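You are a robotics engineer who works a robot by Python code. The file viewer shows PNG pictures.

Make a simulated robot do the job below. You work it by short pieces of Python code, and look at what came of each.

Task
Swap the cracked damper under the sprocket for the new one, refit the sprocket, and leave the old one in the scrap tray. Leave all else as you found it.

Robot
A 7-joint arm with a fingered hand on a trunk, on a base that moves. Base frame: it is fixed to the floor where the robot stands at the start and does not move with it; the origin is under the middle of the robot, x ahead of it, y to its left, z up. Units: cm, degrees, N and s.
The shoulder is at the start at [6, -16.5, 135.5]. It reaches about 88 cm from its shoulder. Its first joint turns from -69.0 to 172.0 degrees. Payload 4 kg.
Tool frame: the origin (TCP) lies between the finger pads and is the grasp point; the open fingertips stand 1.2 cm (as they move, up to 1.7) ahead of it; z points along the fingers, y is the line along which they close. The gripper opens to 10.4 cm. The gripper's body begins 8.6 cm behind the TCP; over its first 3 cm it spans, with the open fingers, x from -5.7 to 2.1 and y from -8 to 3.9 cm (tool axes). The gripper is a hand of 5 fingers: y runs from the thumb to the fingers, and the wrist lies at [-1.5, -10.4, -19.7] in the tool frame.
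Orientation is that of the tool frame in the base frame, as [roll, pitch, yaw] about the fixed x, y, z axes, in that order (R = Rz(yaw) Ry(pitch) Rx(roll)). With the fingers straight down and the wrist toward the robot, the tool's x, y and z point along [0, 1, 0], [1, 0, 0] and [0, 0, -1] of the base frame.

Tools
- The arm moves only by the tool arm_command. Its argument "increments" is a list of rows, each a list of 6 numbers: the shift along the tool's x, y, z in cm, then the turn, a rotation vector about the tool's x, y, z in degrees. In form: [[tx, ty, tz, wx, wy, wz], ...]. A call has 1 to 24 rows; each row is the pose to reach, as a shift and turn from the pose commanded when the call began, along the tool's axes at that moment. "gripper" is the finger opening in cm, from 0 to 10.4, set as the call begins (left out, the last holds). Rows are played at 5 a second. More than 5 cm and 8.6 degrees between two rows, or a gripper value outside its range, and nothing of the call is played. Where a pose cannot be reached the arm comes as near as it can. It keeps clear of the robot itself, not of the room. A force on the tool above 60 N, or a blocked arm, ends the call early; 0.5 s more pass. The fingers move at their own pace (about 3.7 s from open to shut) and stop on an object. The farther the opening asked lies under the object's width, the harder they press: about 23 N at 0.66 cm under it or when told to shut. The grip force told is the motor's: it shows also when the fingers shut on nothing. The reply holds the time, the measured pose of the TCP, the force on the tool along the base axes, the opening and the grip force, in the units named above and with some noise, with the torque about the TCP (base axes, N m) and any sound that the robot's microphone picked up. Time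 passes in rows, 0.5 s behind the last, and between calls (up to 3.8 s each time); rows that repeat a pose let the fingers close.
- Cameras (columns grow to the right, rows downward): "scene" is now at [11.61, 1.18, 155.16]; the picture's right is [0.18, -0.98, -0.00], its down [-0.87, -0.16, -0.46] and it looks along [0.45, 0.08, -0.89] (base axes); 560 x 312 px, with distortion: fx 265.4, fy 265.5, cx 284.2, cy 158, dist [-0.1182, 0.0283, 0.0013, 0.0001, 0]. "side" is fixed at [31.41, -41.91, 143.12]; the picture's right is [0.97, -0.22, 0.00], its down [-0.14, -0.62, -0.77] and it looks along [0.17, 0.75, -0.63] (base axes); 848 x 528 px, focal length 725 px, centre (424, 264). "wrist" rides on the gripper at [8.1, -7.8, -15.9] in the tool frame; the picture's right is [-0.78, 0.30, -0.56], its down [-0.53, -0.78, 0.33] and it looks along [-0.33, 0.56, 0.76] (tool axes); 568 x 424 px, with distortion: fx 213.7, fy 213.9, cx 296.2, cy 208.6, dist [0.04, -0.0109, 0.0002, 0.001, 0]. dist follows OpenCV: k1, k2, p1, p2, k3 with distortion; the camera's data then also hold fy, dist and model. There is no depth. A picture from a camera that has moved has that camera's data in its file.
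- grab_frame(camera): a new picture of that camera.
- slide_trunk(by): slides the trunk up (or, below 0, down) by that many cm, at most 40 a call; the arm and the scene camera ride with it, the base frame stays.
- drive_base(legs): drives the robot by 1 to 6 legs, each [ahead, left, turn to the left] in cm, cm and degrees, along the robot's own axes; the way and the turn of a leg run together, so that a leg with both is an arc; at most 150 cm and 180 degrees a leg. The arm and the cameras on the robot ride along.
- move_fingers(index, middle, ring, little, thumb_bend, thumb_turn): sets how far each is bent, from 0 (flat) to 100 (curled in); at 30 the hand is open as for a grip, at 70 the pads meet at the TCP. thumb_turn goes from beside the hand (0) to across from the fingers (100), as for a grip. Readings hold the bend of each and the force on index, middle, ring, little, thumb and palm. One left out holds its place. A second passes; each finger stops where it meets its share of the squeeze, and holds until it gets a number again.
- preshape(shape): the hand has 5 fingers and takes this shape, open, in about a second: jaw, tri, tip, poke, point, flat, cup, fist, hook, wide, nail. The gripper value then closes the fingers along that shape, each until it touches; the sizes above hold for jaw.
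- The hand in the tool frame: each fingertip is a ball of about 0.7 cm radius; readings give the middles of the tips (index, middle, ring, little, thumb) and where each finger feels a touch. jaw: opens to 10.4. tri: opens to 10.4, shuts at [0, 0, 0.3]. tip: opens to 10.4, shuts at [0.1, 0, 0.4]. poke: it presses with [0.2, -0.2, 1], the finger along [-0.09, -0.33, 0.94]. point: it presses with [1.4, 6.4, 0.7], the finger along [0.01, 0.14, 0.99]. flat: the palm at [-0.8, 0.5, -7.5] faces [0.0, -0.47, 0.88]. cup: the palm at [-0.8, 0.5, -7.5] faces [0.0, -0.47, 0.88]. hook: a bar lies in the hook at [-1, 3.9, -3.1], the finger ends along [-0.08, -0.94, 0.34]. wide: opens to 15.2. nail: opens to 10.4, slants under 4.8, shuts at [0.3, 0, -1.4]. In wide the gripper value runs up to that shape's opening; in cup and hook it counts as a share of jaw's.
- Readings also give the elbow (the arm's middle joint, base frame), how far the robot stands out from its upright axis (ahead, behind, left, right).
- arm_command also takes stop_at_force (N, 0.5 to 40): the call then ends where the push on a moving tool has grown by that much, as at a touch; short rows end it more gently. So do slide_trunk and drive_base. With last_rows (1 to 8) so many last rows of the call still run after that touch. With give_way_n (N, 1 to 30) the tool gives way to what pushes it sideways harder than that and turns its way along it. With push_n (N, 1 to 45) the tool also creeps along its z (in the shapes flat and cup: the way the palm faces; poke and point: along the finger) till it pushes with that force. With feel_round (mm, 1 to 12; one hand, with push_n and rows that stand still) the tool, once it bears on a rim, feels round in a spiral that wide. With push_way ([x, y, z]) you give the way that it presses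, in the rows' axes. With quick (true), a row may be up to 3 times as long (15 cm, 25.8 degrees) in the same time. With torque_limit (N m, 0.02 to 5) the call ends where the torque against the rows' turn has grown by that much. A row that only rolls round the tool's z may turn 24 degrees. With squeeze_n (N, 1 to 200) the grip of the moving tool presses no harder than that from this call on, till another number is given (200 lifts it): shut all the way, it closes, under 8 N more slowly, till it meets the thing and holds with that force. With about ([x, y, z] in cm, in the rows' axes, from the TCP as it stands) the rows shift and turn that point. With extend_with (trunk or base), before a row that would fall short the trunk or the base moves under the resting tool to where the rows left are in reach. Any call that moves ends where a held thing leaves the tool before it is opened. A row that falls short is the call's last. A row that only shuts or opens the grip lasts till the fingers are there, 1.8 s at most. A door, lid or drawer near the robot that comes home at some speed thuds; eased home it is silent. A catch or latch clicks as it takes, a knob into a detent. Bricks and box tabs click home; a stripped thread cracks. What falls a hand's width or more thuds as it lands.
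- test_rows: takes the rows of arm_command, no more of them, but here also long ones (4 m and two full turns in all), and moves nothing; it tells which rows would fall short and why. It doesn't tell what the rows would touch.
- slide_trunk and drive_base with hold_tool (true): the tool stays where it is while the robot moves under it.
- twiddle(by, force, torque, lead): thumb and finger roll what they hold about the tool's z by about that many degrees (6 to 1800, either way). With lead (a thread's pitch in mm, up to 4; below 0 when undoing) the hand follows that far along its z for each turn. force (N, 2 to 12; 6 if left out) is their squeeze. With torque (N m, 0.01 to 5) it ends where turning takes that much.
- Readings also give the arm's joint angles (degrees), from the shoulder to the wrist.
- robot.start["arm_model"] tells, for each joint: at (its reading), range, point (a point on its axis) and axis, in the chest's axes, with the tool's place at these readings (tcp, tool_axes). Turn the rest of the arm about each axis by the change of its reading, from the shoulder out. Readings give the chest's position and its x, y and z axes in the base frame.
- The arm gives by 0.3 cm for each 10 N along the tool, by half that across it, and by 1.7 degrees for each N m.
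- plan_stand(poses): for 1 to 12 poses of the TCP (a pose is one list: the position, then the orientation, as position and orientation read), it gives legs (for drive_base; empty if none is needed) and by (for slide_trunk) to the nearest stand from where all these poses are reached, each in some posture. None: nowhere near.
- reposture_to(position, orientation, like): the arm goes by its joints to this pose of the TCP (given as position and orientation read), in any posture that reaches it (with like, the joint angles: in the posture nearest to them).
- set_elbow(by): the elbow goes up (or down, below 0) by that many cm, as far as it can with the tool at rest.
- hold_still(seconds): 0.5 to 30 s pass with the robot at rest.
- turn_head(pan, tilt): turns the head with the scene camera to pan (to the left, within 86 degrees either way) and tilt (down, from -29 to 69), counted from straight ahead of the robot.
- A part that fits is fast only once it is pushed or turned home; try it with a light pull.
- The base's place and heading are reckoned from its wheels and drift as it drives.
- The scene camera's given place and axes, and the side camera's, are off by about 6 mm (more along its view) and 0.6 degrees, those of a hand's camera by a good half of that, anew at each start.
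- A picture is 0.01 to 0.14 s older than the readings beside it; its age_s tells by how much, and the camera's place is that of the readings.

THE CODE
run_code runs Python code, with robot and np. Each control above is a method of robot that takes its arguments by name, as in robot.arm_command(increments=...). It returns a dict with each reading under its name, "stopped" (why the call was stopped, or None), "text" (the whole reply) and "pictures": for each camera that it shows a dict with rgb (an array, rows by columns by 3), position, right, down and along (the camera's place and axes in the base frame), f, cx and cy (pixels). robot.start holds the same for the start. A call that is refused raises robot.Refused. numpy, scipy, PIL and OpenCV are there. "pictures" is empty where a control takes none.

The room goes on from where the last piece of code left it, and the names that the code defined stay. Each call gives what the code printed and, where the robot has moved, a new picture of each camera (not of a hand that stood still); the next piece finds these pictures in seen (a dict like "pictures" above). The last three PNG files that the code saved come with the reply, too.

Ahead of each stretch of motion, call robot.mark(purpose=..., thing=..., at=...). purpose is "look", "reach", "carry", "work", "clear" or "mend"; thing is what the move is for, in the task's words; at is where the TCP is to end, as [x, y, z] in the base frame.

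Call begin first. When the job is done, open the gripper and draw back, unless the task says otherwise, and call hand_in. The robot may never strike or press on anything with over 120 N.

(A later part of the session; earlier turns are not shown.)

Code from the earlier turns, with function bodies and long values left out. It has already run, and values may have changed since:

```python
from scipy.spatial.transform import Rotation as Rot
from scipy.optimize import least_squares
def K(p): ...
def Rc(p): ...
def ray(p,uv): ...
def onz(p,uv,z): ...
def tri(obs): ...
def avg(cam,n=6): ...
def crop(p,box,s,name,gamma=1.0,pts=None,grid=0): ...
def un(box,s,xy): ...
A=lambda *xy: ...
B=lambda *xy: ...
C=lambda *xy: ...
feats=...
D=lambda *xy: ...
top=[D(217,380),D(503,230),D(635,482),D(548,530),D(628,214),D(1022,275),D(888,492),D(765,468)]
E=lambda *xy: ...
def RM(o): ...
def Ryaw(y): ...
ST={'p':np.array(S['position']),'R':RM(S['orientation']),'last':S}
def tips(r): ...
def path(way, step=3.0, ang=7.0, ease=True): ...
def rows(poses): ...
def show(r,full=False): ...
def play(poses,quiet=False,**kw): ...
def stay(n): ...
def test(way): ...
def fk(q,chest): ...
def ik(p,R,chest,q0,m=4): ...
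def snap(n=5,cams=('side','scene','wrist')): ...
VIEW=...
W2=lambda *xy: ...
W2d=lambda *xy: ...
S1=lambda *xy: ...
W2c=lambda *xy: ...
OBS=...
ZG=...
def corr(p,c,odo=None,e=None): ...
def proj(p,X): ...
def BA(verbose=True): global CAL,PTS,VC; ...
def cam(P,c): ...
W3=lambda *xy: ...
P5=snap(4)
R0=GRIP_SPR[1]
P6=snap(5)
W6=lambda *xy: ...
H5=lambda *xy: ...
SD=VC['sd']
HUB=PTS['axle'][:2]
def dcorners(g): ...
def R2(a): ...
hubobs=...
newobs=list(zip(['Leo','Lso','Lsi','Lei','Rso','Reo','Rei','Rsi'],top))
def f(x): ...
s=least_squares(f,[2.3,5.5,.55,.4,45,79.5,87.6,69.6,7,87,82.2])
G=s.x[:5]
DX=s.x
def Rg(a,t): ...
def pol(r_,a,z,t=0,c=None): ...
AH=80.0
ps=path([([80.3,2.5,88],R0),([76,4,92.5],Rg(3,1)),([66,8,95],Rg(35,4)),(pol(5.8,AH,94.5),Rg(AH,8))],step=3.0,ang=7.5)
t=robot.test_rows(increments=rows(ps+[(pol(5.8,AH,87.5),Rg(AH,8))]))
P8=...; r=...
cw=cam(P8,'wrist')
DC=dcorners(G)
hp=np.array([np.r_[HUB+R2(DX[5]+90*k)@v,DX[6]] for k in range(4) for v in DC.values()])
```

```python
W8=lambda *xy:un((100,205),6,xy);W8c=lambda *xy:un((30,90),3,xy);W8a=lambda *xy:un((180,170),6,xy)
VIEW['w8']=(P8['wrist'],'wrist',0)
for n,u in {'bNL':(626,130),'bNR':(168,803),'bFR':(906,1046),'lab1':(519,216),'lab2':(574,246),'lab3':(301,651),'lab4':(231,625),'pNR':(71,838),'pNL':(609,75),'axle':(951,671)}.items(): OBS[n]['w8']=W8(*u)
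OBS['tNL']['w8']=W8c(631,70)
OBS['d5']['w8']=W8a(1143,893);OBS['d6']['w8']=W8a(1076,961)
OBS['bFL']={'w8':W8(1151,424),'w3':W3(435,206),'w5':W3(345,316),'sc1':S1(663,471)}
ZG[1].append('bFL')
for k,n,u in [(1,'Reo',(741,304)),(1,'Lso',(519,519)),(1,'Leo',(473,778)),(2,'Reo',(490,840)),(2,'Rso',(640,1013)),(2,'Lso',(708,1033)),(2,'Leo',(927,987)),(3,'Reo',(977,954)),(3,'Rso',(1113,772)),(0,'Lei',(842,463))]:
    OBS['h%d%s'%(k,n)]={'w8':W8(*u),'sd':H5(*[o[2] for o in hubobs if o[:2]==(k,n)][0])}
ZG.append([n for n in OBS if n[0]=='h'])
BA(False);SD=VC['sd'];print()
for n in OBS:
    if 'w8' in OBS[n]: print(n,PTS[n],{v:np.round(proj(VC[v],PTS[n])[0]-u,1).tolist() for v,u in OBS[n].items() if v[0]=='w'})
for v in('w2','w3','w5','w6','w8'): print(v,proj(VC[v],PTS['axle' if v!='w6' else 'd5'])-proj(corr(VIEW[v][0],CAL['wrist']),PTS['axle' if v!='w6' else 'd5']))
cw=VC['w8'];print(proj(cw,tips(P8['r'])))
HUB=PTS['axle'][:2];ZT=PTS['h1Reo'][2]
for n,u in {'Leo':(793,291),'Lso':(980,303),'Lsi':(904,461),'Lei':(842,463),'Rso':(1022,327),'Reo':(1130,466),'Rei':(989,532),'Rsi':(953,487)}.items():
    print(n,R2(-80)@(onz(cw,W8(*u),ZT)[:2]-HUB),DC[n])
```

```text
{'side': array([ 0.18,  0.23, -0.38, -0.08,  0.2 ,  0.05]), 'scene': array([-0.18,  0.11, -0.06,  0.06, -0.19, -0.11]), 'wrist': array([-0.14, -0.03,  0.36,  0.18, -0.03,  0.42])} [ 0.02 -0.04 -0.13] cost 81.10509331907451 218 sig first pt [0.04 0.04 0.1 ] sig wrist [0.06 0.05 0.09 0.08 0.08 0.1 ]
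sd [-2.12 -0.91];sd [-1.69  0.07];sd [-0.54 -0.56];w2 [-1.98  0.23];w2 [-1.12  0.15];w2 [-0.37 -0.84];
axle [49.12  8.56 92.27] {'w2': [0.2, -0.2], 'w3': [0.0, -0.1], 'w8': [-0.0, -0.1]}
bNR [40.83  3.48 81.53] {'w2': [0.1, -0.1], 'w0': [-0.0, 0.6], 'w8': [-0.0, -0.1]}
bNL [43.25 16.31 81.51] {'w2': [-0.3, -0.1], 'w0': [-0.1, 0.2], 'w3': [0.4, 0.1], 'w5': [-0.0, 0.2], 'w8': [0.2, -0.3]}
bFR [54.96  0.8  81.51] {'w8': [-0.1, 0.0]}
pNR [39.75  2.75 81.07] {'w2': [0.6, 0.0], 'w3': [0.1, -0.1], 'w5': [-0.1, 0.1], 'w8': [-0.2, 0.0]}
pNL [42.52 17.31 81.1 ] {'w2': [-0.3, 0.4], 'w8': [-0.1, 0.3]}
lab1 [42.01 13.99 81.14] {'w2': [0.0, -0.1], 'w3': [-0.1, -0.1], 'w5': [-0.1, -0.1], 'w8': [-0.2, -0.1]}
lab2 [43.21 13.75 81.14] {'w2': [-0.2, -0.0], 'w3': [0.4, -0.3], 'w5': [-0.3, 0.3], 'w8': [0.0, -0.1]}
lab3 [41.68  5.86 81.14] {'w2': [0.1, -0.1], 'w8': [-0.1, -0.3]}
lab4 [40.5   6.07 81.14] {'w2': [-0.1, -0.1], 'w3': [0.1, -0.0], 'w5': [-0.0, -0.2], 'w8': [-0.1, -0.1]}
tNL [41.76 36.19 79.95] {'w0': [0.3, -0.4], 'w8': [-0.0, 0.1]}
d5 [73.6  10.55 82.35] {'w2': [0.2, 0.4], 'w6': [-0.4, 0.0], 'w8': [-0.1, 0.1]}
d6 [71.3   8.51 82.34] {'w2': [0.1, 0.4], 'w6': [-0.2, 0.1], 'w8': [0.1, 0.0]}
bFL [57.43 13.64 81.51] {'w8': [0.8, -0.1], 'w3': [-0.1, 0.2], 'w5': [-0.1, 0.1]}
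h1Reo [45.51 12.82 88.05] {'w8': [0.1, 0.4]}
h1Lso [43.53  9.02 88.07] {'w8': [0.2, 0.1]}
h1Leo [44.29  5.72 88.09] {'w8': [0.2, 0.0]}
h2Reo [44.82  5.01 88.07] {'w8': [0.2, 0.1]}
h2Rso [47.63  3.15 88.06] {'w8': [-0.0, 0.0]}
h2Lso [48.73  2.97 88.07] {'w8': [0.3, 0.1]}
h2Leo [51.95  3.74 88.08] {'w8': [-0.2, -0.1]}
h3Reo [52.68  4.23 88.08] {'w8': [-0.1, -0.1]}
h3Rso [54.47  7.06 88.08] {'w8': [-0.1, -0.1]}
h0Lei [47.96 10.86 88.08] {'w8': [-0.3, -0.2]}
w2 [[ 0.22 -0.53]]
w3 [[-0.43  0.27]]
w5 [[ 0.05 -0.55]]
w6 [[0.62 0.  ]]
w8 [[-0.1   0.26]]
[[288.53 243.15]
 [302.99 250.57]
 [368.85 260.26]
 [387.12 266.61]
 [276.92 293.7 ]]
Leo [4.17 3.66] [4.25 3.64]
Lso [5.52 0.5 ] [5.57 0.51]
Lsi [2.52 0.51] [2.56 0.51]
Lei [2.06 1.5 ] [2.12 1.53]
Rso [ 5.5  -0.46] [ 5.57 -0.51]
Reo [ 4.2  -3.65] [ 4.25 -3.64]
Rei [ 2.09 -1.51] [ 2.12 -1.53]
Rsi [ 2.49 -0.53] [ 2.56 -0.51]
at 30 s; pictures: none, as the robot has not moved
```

```python
def tooluv(P,uv,x):
    c=cam(P,'wrist');o,v=ray(c,uv);R=RM(P['r']['orientation']);o=R.T@(o-np.array(P['r']['position']));v=R.T@v;return o+v*(x-o[0])/v[0]
print('idx tip',tooluv(P8,(291.7,244.2),.38),'DIP',tooluv(P8,(296.2,224.5),1.1),'thumb IP',tooluv(P8,(283.2,297.5),.75),tooluv(P8,(278.5,294.5),-.12))
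r=robot.move_fingers(index=75,middle=74,thumb_bend=42);show(r);ST['last']=r
P9=snap(4,('wrist',))
crop(P9['wrist'],(260,190,360,320),9,'b.png',0.6,grid=10,pts=proj(cam(P9,'wrist'),tips(r)))
```

```text
idx tip [0.38 0.32 0.01] DIP [ 1.1   1.65 -1.03] thumb IP [ 0.75 -4.55 -2.18] [-0.12 -3.91  0.33]
time: 30.5
position: [49.98, 14.41, 94.19]
orientation: [-171.7, 0.1, 170.0]
ft_force: [-0.1, -0.2, 0.3]
mean force: [0.11, 0.02, -0.13]
ft_torque: [0.02, 0.02, 0.03]
finger_gap: 2.65
finger_force: 0.1
shape: fingers
bend: [75.0, 74.0, 100.0, 100.0, 47.0, 99.0]
finger forces: [0.0, 0.0, 0.1, 0.0, 0.0, 0.1]
fingertips: [[0.62, -0.32, -0.26], [-1.11, -0.03, -0.34], [-2.49, -0.87, -6.21], [-3.62, -0.87, -6.78], [-0.01, -4.38, 0.34]]
joint angles: [31.6, 34.3, -56.3, 112.7, 55.2, -72.9, -20.8]
elbow: [32.73, -19.56, 111.17]
chest position: [10.78, 14.43, 135.47]
stopped: None
at 31 s; pictures: scene, wrist, side, b.png
```

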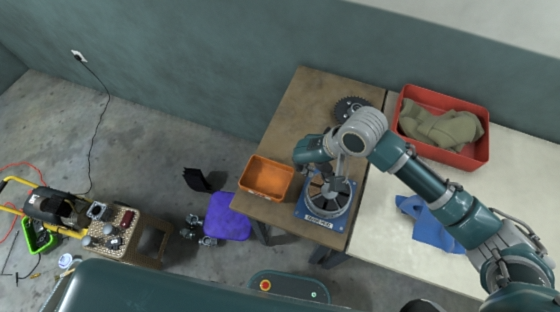

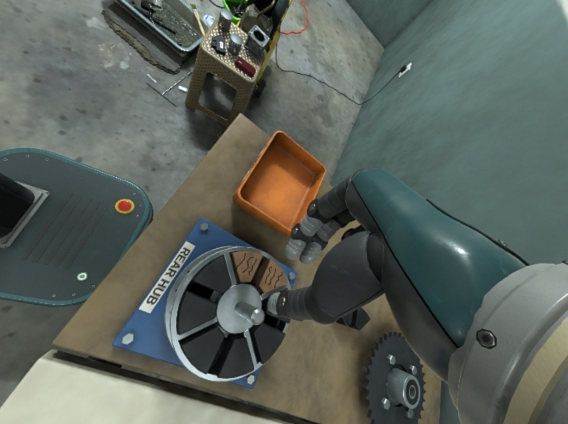

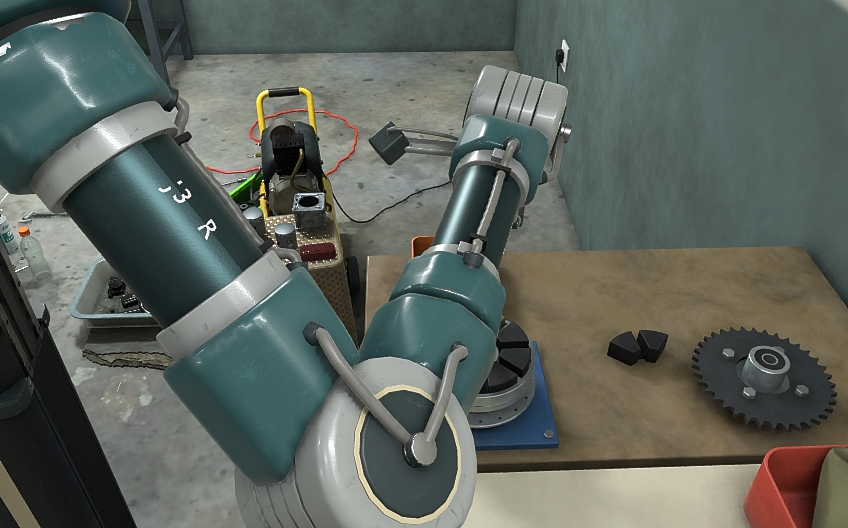

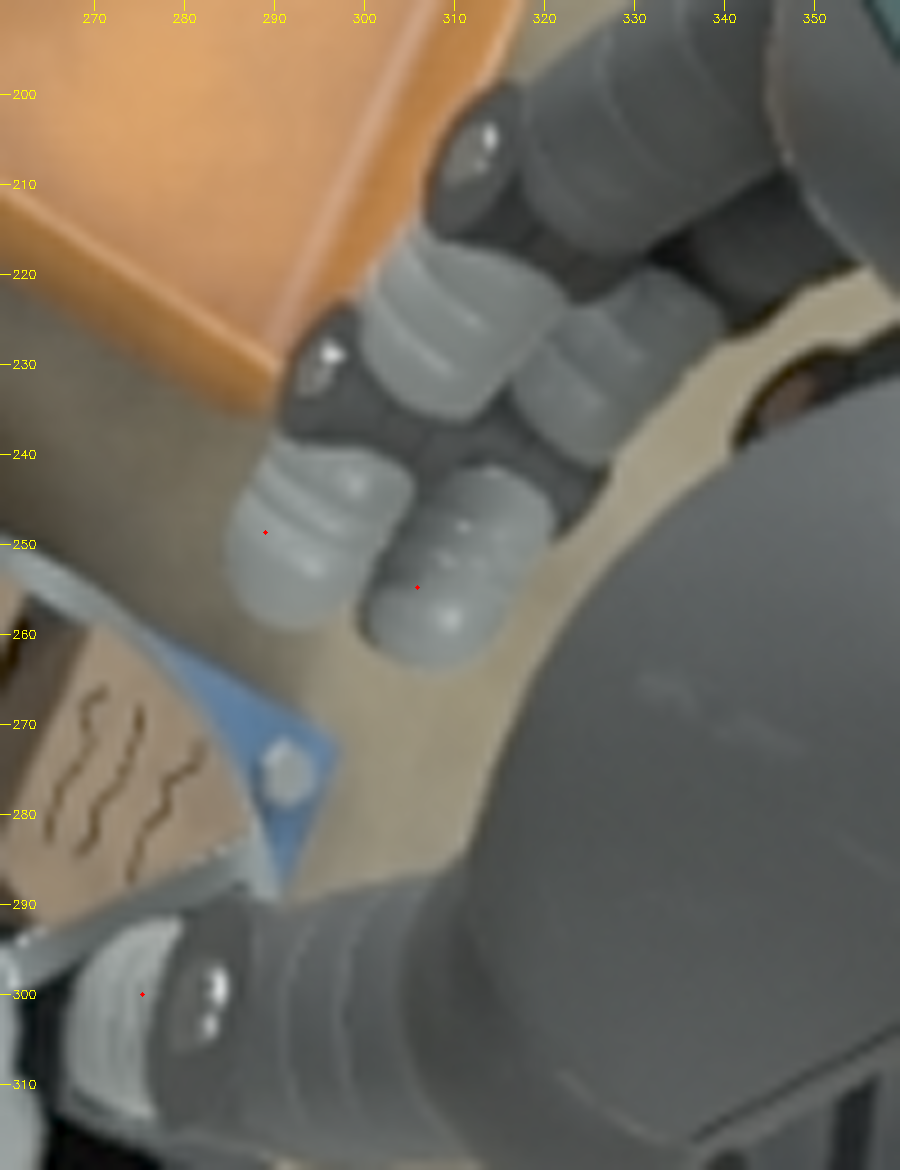

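```python
r=robot.move_fingers(index=74,thumb_bend=39.5);print(r['fingertips'],r['finger_gap']);ST['last']=r
P9=snap(4,('wrist',))
crop(P9['wrist'],(255,210,335,325),10,'b.png',0.6,grid=10,pts=proj(cam(P9,'wrist'),tips(r)))
```

```text
[[0.64, -0.23, -0.2], [-1.11, -0.03, -0.34], [-2.49, -0.87, -6.21], [-3.62, -0.87, -6.78], [-0.07, -4.93, 0.25]] 3.22
at 31 s; pictures: scene, wrist, side, b.png
```

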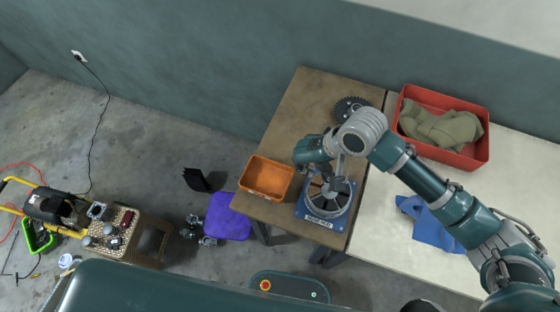

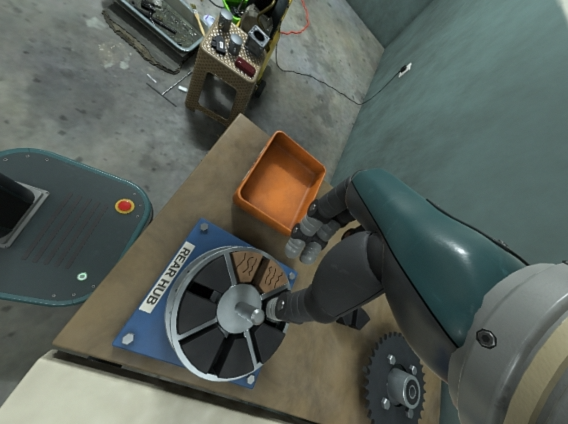

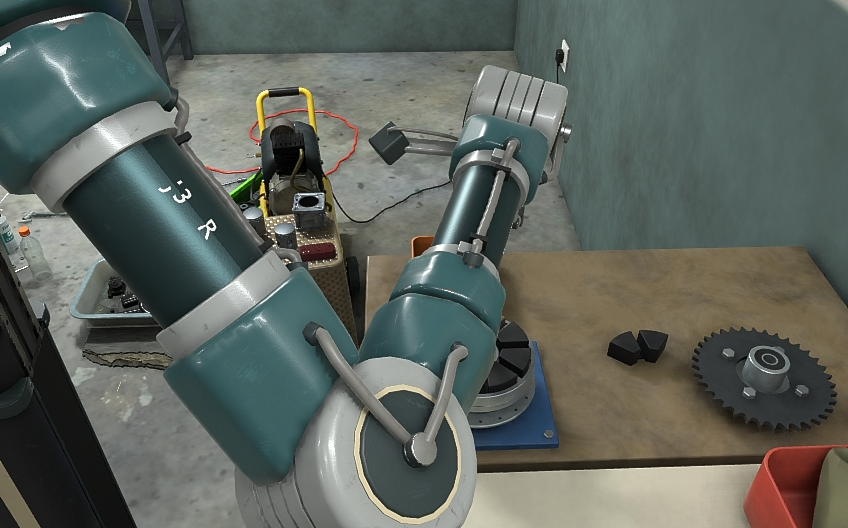

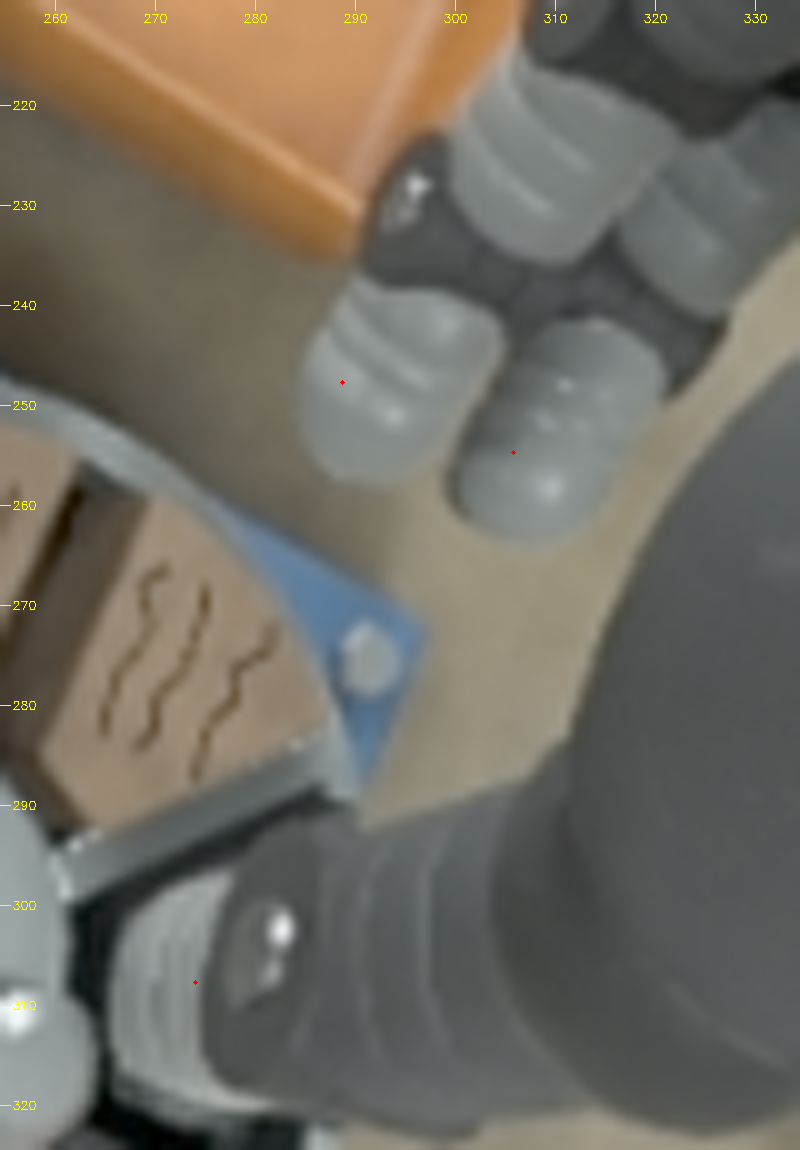

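```python
I=tooluv(P9,(291.3,251.0),.42);M=tooluv(P9,(307,257),-1.27);T=tooluv(P9,(275,308.5),-.15);print(I,M,T,'IP',tooluv(P9,(281,304),.72))
I=np.array([.42,-.3,-.3]);M=np.array([-1.27,-.12,-.4]);T=np.array([-.15,-4.93,.25]);FM=(I+M)/2
def Rgrasp(a,pitch=9,roll=3,dy=2.5):
    return Ryaw(a+90+dy)@Rot.from_euler('x',pitch,degrees=True).as_matrix()@Rot.from_euler('y',roll,degrees=True).as_matrix()
RH=Rgrasp(AH)
def inhub(X,c=None,a=None):
    c=HUB if c is None else c;a=AH if a is None else a
    X=np.atleast_2d(X);return np.c_[(X[:,:2]-c)@R2(a),X[:,2]]
def tcp_for(rf,z,t=0,R=None): return pol(rf,AH,z,t)-(RH if R is None else R)@FM
p=tcp_for(6.42,87.8)
print(inhub(p+np.array([I,M,T,[-.12,-4.0,.33],[-.12,-4.6,-2.18]])@RH.T))
ST['p']=np.array([49.98,14.41,94.19]);ST['R']=RM([-171.7,.1,170])
robot.mark(purpose='reach',thing='cracked damper',at=p.tolist())
r=play(path([(tcp_for(6.5,93.0),RH),(tcp_for(6.45,89.3),RH)],step=.9,ang=3),stop_at_force=3,squeeze_n=12)
print(inhub(np.array(r['position'])+np.array([I,M,T])@RM(r['orientation']).T),ST['p'],Rot.from_matrix(RH).as_euler('xyz',degrees=True))
P10=snap(4,('wrist',))
hp=np.array([np.r_[HUB+R2(AH+90*k)@v,ZT] for k in range(4) for v in DC.values()]+[PTS['axle']])
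crop(P10['wrist'],(200,210,350,360),8,'a.png',0.6,grid=10,pts=proj(cam(P10,'wrist'),hp))
```

```text
[ 0.42 -0.48 -0.43] [-1.27 -0.18 -0.38] [-0.15 -4.96  0.21] IP [ 0.72 -4.96 -2.11]
[[ 6.29  0.84 87.81]
 [ 6.55 -0.84 87.79]
 [ 1.66  0.1  87.96]
 [ 2.56  0.17 87.74]
 [ 2.37  0.03 90.31]]
time: 34.0
position: [49.8, 15.16, 89.09]
orientation: [-170.8, -2.9, 171.8]
ft_force: [-0.3, 0.0, -0.9]
ft_torque: [0.02, 0.01, 0.01]
finger_gap: 3.28
finger_force: 0.1
shape: fingers
bend: [74.0, 74.0, 100.0, 100.0, 40.0, 99.0]
finger forces: [0.0, 0.1, 0.0, 0.0, 0.0, 0.0]
fingertips: [[0.64, -0.23, -0.2], [-1.11, -0.03, -0.34], [-2.49, -0.87, -6.21], [-3.62, -0.87, -6.78], [0.0, -4.98, 0.31]]
joint angles: [29.9, 31.5, -58.8, 103.8, 56.2, -69.1, -27.0]
elbow: [32.51, -18.15, 110.0]
joints allow a turn about the tool's z of: [140.0, -170.0]
chest position: [10.78, 14.44, 135.47]
stopped: None
[[ 6.36  0.88 89.45]
 [ 6.6  -0.81 89.44]
 [ 1.72  0.15 89.62]] [49.83 15.12 88.94] [-170.99   -2.96  172.03]
at 34 s; pictures: scene, wrist, side, a.png
```

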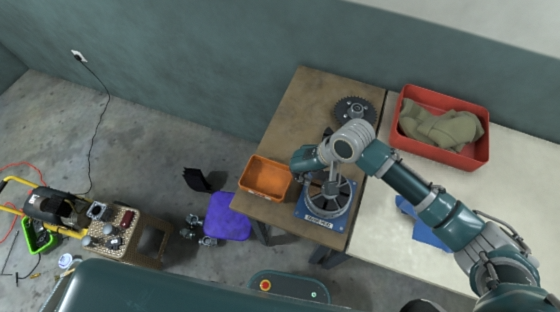

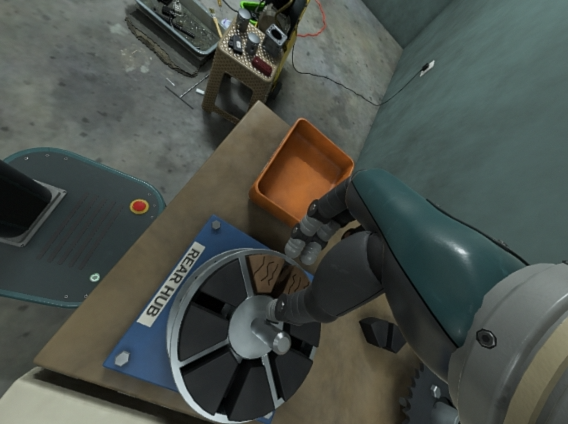

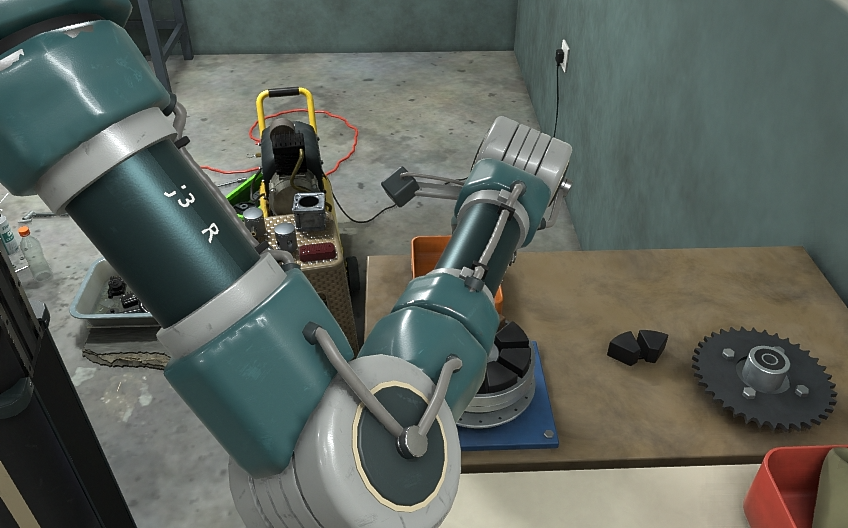

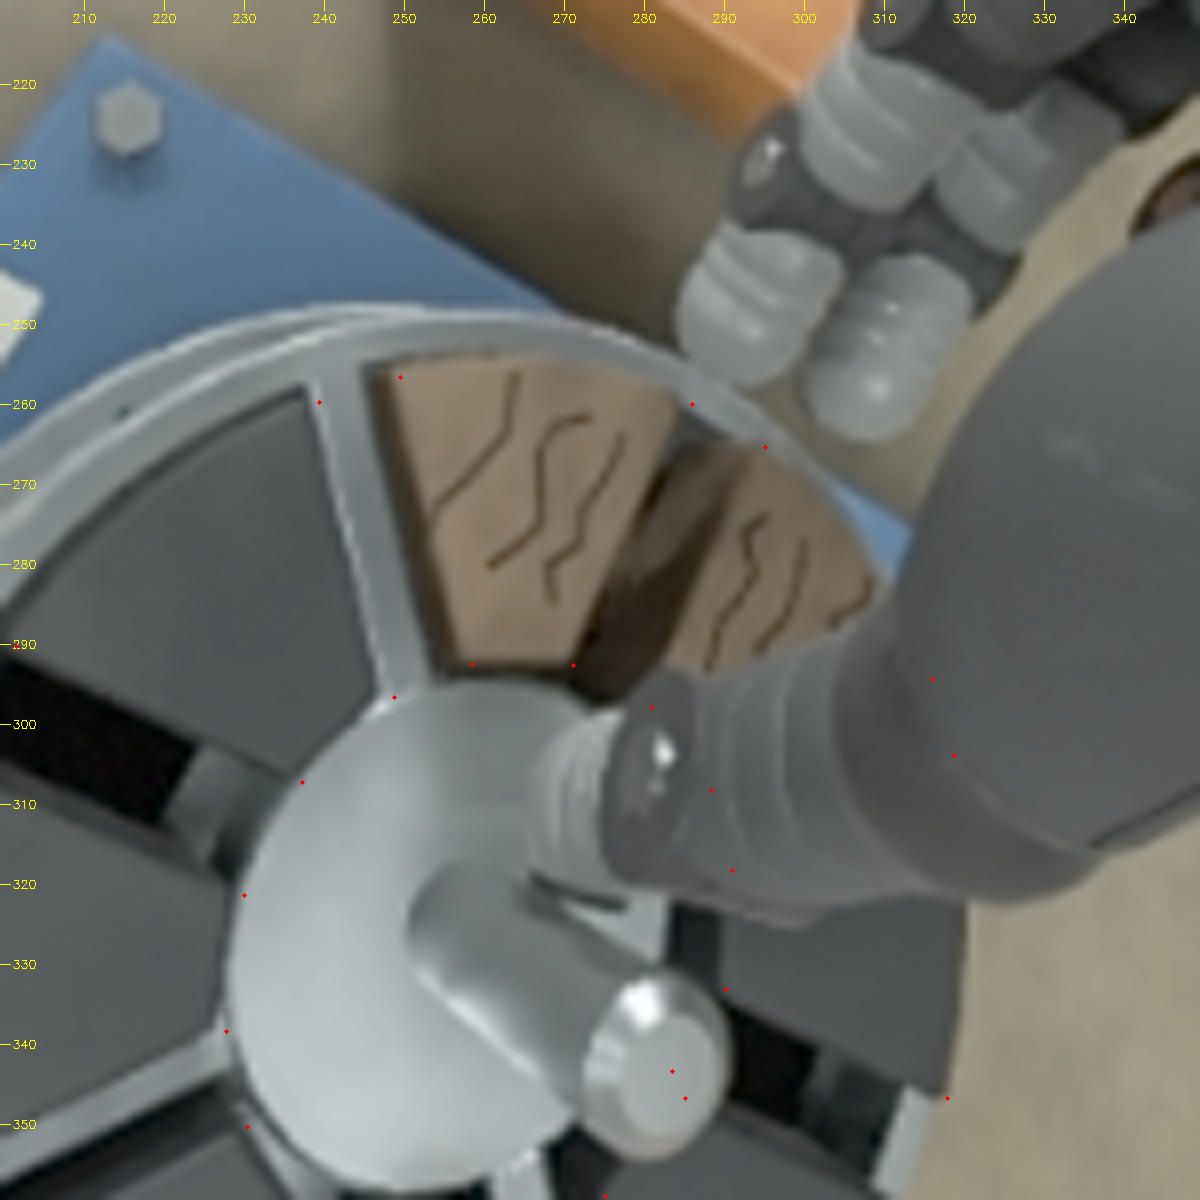

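```python
def rep(r):
    R=RM(r['orientation']);print('tips(hub)',inhub(np.array(r['position'])+(np.array(r['fingertips'])[[0,1,4]]+[[-.22,-.07,-.1],[-.16,-.09,-.06],[-.12,0,0]])@R.T))
r=play([(tcp_for(rf,z,-.05),RH) for rf,z in[(6.43,88.9),(6.42,88.5),(6.40,88.15),(6.36,87.9),(6.32,87.7),(6.3,87.58)]],stop_at_force=2.5)
rep(r)
P11=snap(4,('wrist',))
crop(P11['wrist'],(200,210,350,360),8,'a.png',0.6,grid=10,pts=proj(cam(P11,'wrist'),hp))
```

```text
time: 36.0
position: [49.81, 14.91, 87.6]
orientation: [-171.0, -2.9, 171.7]
ft_force: [0.7, 1.0, 1.2]
ft_torque: [0.02, 0.01, 0.02]
finger_gap: 3.27
finger_force: 0.7
shape: fingers
bend: [74.0, 74.0, 100.0, 100.0, 40.0, 99.0]
finger forces: [1.6, 0.1, 0.0, 0.1, 0.0, 0.0]
fingertips: [[0.42, -0.24, -0.19], [-1.11, -0.03, -0.34], [-2.49, -0.87, -6.21], [-3.62, -0.87, -6.78], [0.0, -4.98, 0.31]]
touch: [[0.59, -0.64, 0.39], -, -, -, -]
joint angles: [29.0, 31.2, -59.2, 101.7, 55.8, -67.2, -28.5]
elbow: [31.92, -18.21, 109.89]
joints allow a turn about the tool's z of: [150.0, -170.0]
chest position: [10.75, 14.46, 135.47]
stopped in row 6: the force on the tool changed by as much as was asked; the commanded pose now lies on the row's line, as far along as the tool got
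stopped: stopped in row 6: the force on the tool changed by as much as was asked; the commanded pose now lies on the row's line, as far along as the tool got
tips(hub) [[ 6.11  0.6  87.94]
 [ 6.36 -0.86 87.95]
 [ 1.41  0.14 88.07]]
at 36 s; pictures: scene, wrist, side, a.png
```

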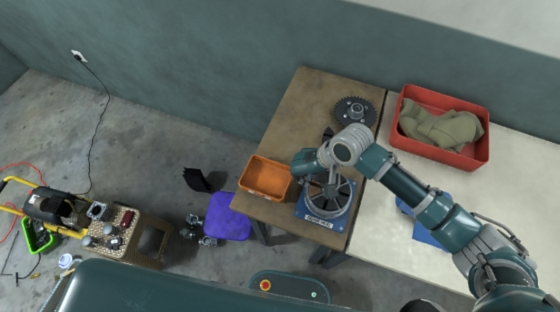

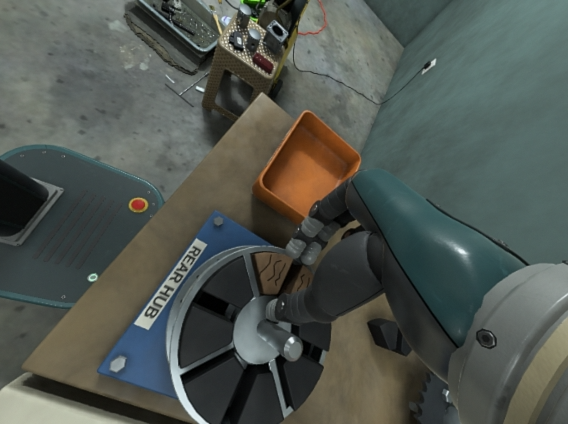

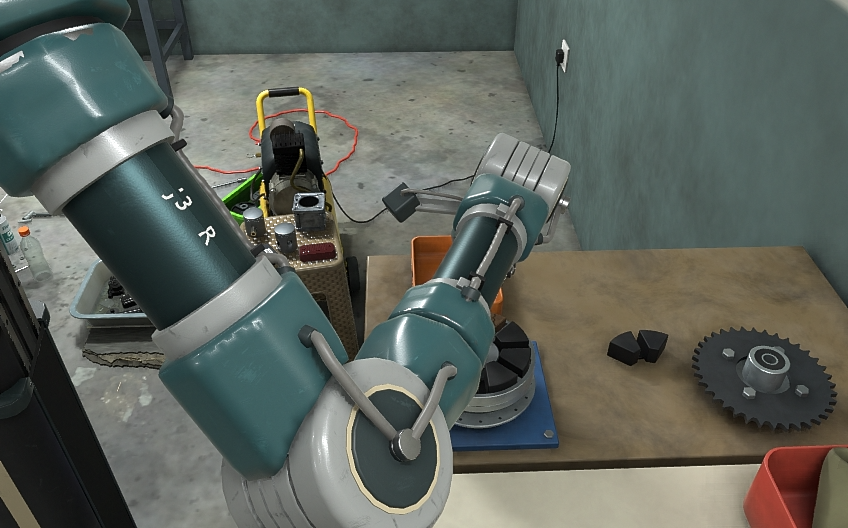

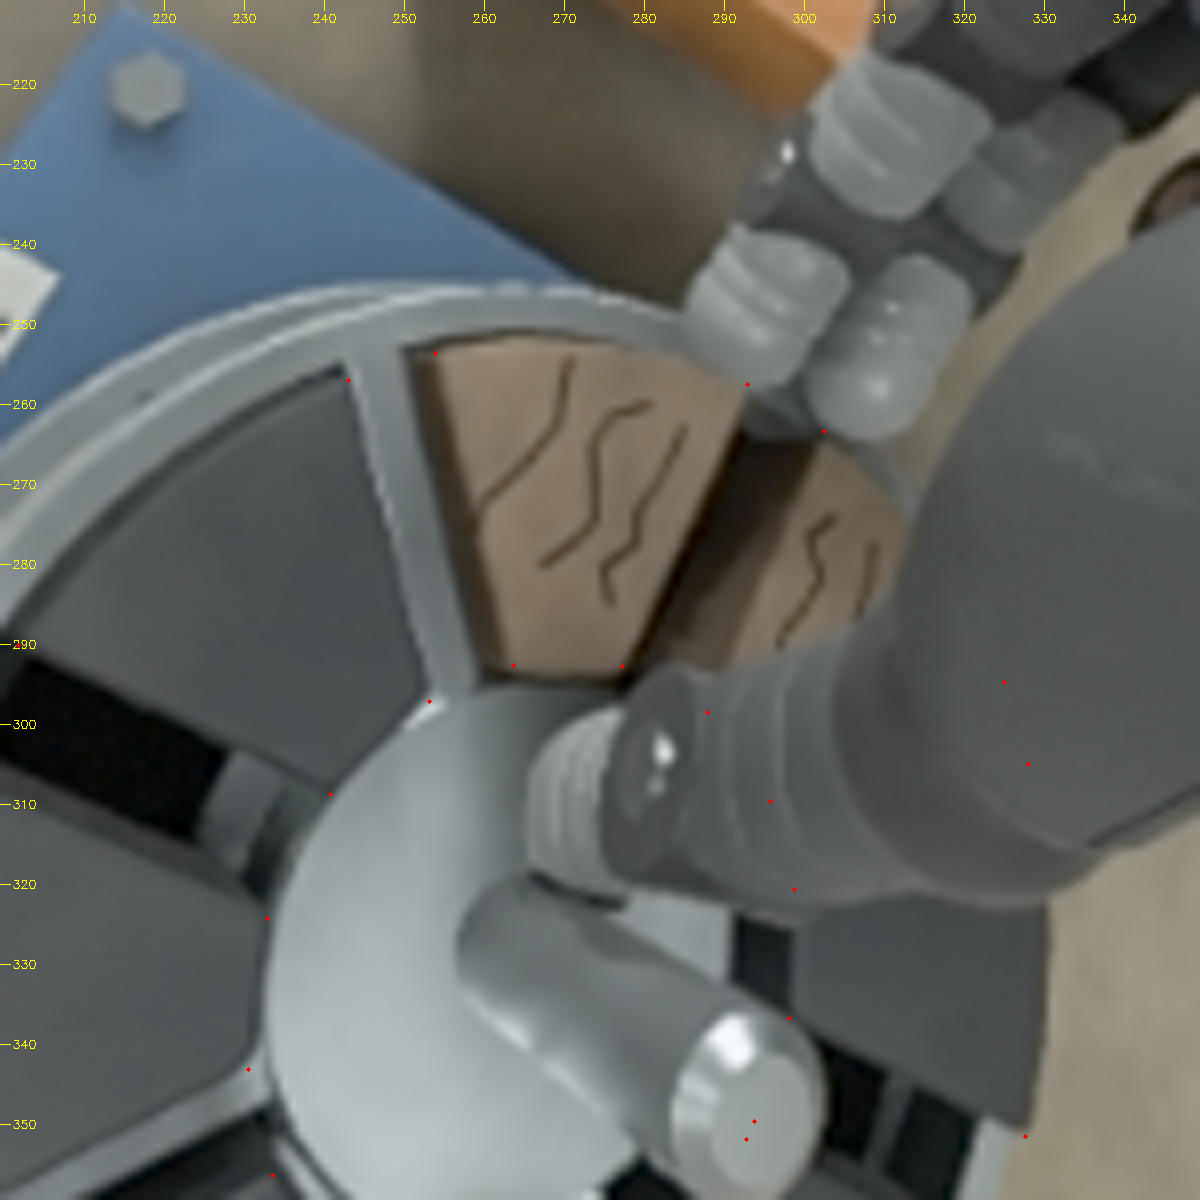

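```python
r=robot.move_fingers(middle=75.5,thumb_bend=52);show(r);ST['last']=r;rep(r)
P12=snap(4,('wrist',))
crop(P12['wrist'],(200,210,350,360),8,'a.png',0.6,grid=10,pts=proj(cam(P12,'wrist'),hp))
```

```text
time: 37.0
position: [49.86, 14.63, 87.62]
orientation: [-170.9, -2.9, 171.7]
ft_force: [-0.2, -0.9, 4.0]
mean force: [0.01, -0.64, 2.67]
ft_torque: [-0.01, 0.01, -0.04]
finger_gap: 2.45
finger_force: 13.1
shape: fingers
bend: [73.0, 74.0, 100.0, 100.0, 53.0, 100.0]
finger forces: [7.0, 6.8, 0.1, 0.1, 12.3, 0.0]
fingertips: [[0.57, 0.02, -0.2], [-1.02, -0.07, -0.45], [-2.49, -0.87, -6.21], [-3.62, -0.87, -6.78], [-0.28, -3.87, 0.29]]
touch: [[0.31, -0.34, 0.11], [-0.77, -0.48, 0.15], -, -, [-0.17, -3.56, 0.39]]
joint angles: [29.0, 31.3, -59.1, 101.8, 55.9, -67.3, -28.6]
elbow: [31.88, -17.94, 109.94]
chest position: [10.77, 14.22, 135.36]
stopped: None
tips(hub) [[ 6.09  0.66 87.94]
 [ 6.06 -0.88 88.09]
 [ 2.25 -0.2  87.93]]
at 37 s; pictures: scene, wrist, side, a.png
```

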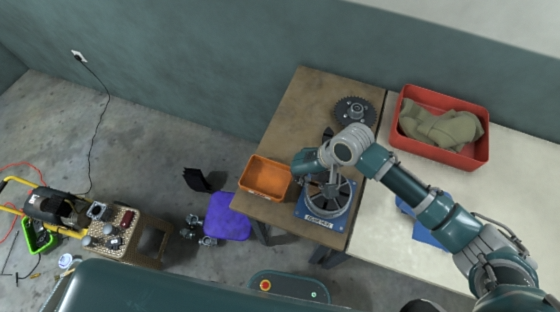

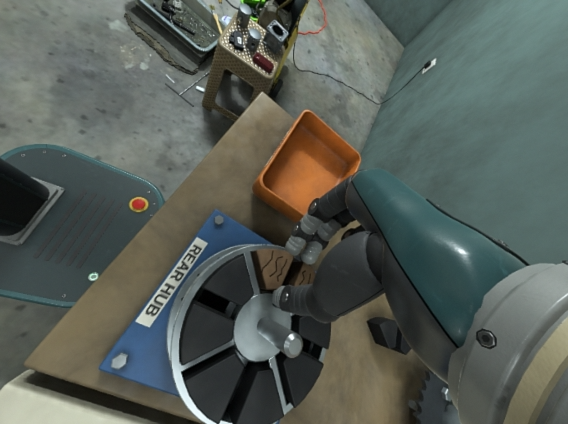

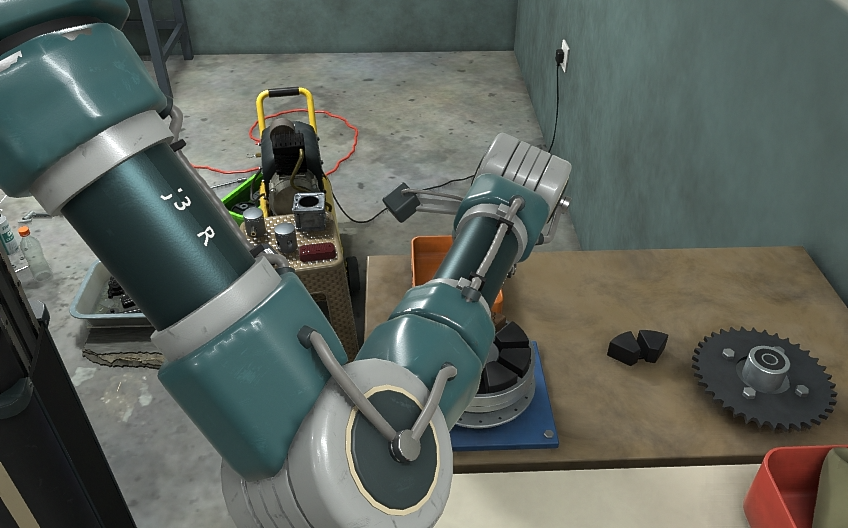

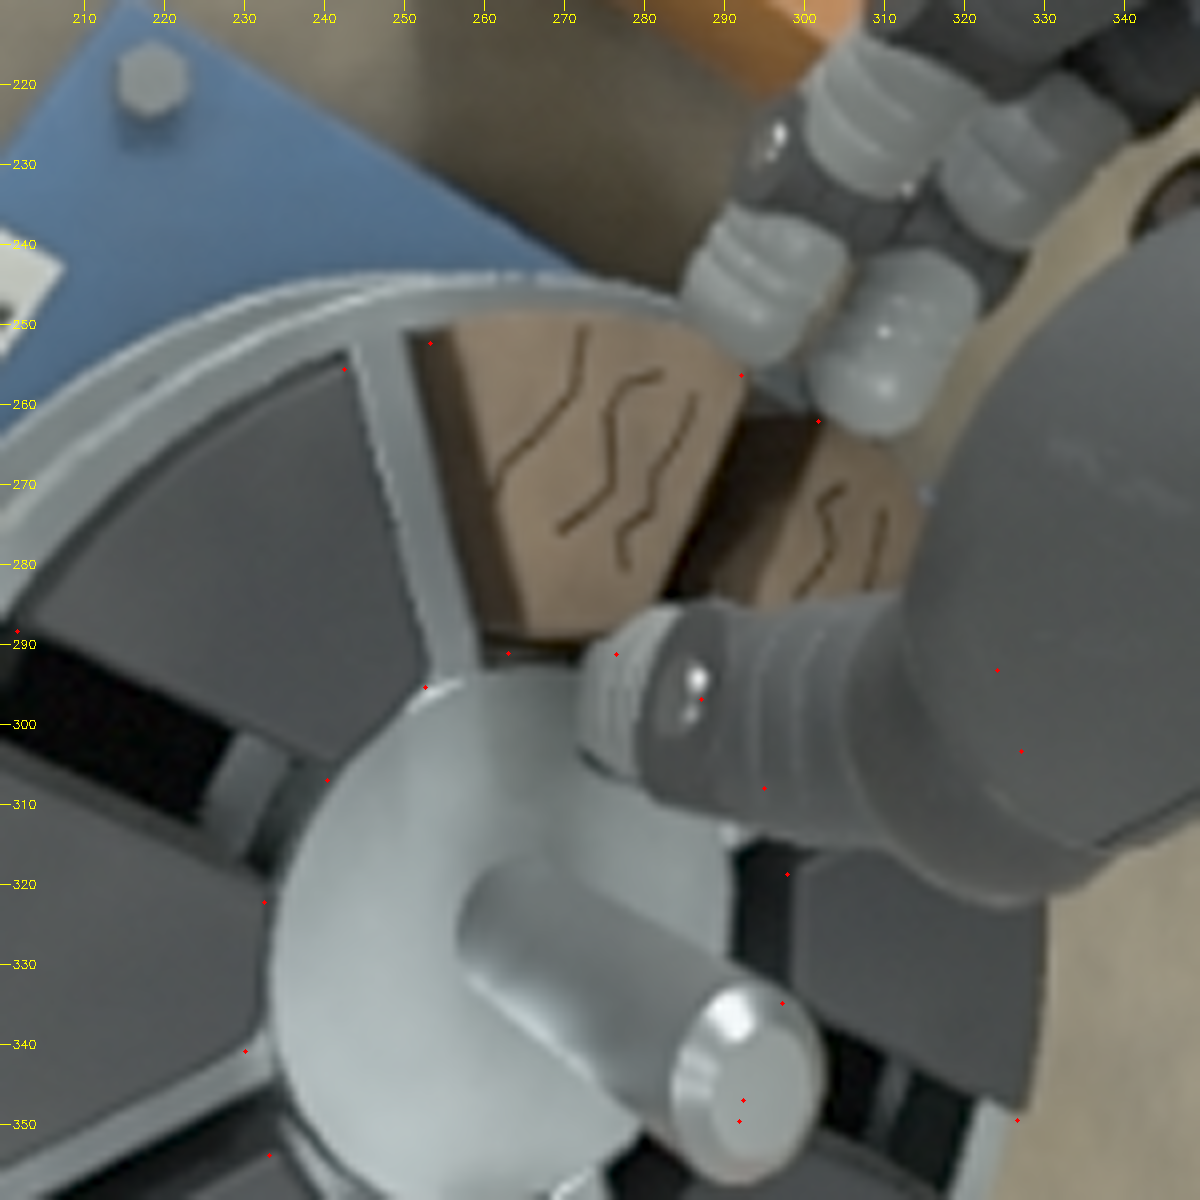

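```python
GRIP_OLD=(np.array(r['position']),RM(r['orientation']))
ST['p']=np.array([49.85,14.72,87.6]);ST['R']=RM([-170.95,-2.9,171.7])
for n in('trayFL','trayNL','trayNR'):
    o=feats[n];print(n,tri([(VC['sd'],o[0][1]),(VC['sc0'],o[1][1]),(VC['w0'],o[2][1])])[0])
robot.mark(purpose='carry',thing='cracked damper',at=[51.8,28.5,82.3])
p0=ST['p'].copy()
r=play([(p0+[0,0,d],ST['R']) for d in(.2,.5,.85,1.2,1.6,2.1,2.7,3.3)],stop_at_force=12)
P13=snap(4,('wrist','scene'))
crop(P13['wrist'],(200,210,350,360),8,'a.png',0.6,grid=10,pts=proj(cam(P13,'wrist'),hp))
```

```text
trayFL [58.09 32.39 83.45]
trayNL [47.93 34.12 83.85]
trayNR [45.35 21.14 83.83]
time: 38.8
position: [49.87, 15.17, 90.05]
orientation: [-170.9, -2.9, 171.8]
ft_force: [-0.4, 0.1, -1.1]
ft_torque: [0.01, -0.01, -0.03]
finger_gap: 2.0
finger_force: 0.1
shape: fingers
bend: [74.0, 75.0, 100.0, 100.0, 55.0, 100.0]
finger forces: [0.1, 0.0, 0.0, 0.1, 0.1, 0.0]
fingertips: [[0.52, -0.35, -0.15], [-0.91, -0.26, -0.5], [-2.49, -0.87, -6.21], [-3.62, -0.87, -6.78], [0.02, -3.8, 0.32]]
joint angles: [30.5, 31.6, -58.5, 105.0, 56.5, -70.1, -26.1]
elbow: [32.42, -18.64, 110.12]
joints allow a turn about the tool's z of: [140.0, -170.0]
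chest position: [10.84, 14.39, 135.45]
stopped in row 7: the held thing left the tool; the commanded pose is now the measured one
stopped: stopped in row 7: the held thing left the tool; the commanded pose is now the measured one
at 39 s; pictures: scene, wrist, side, a.png
```

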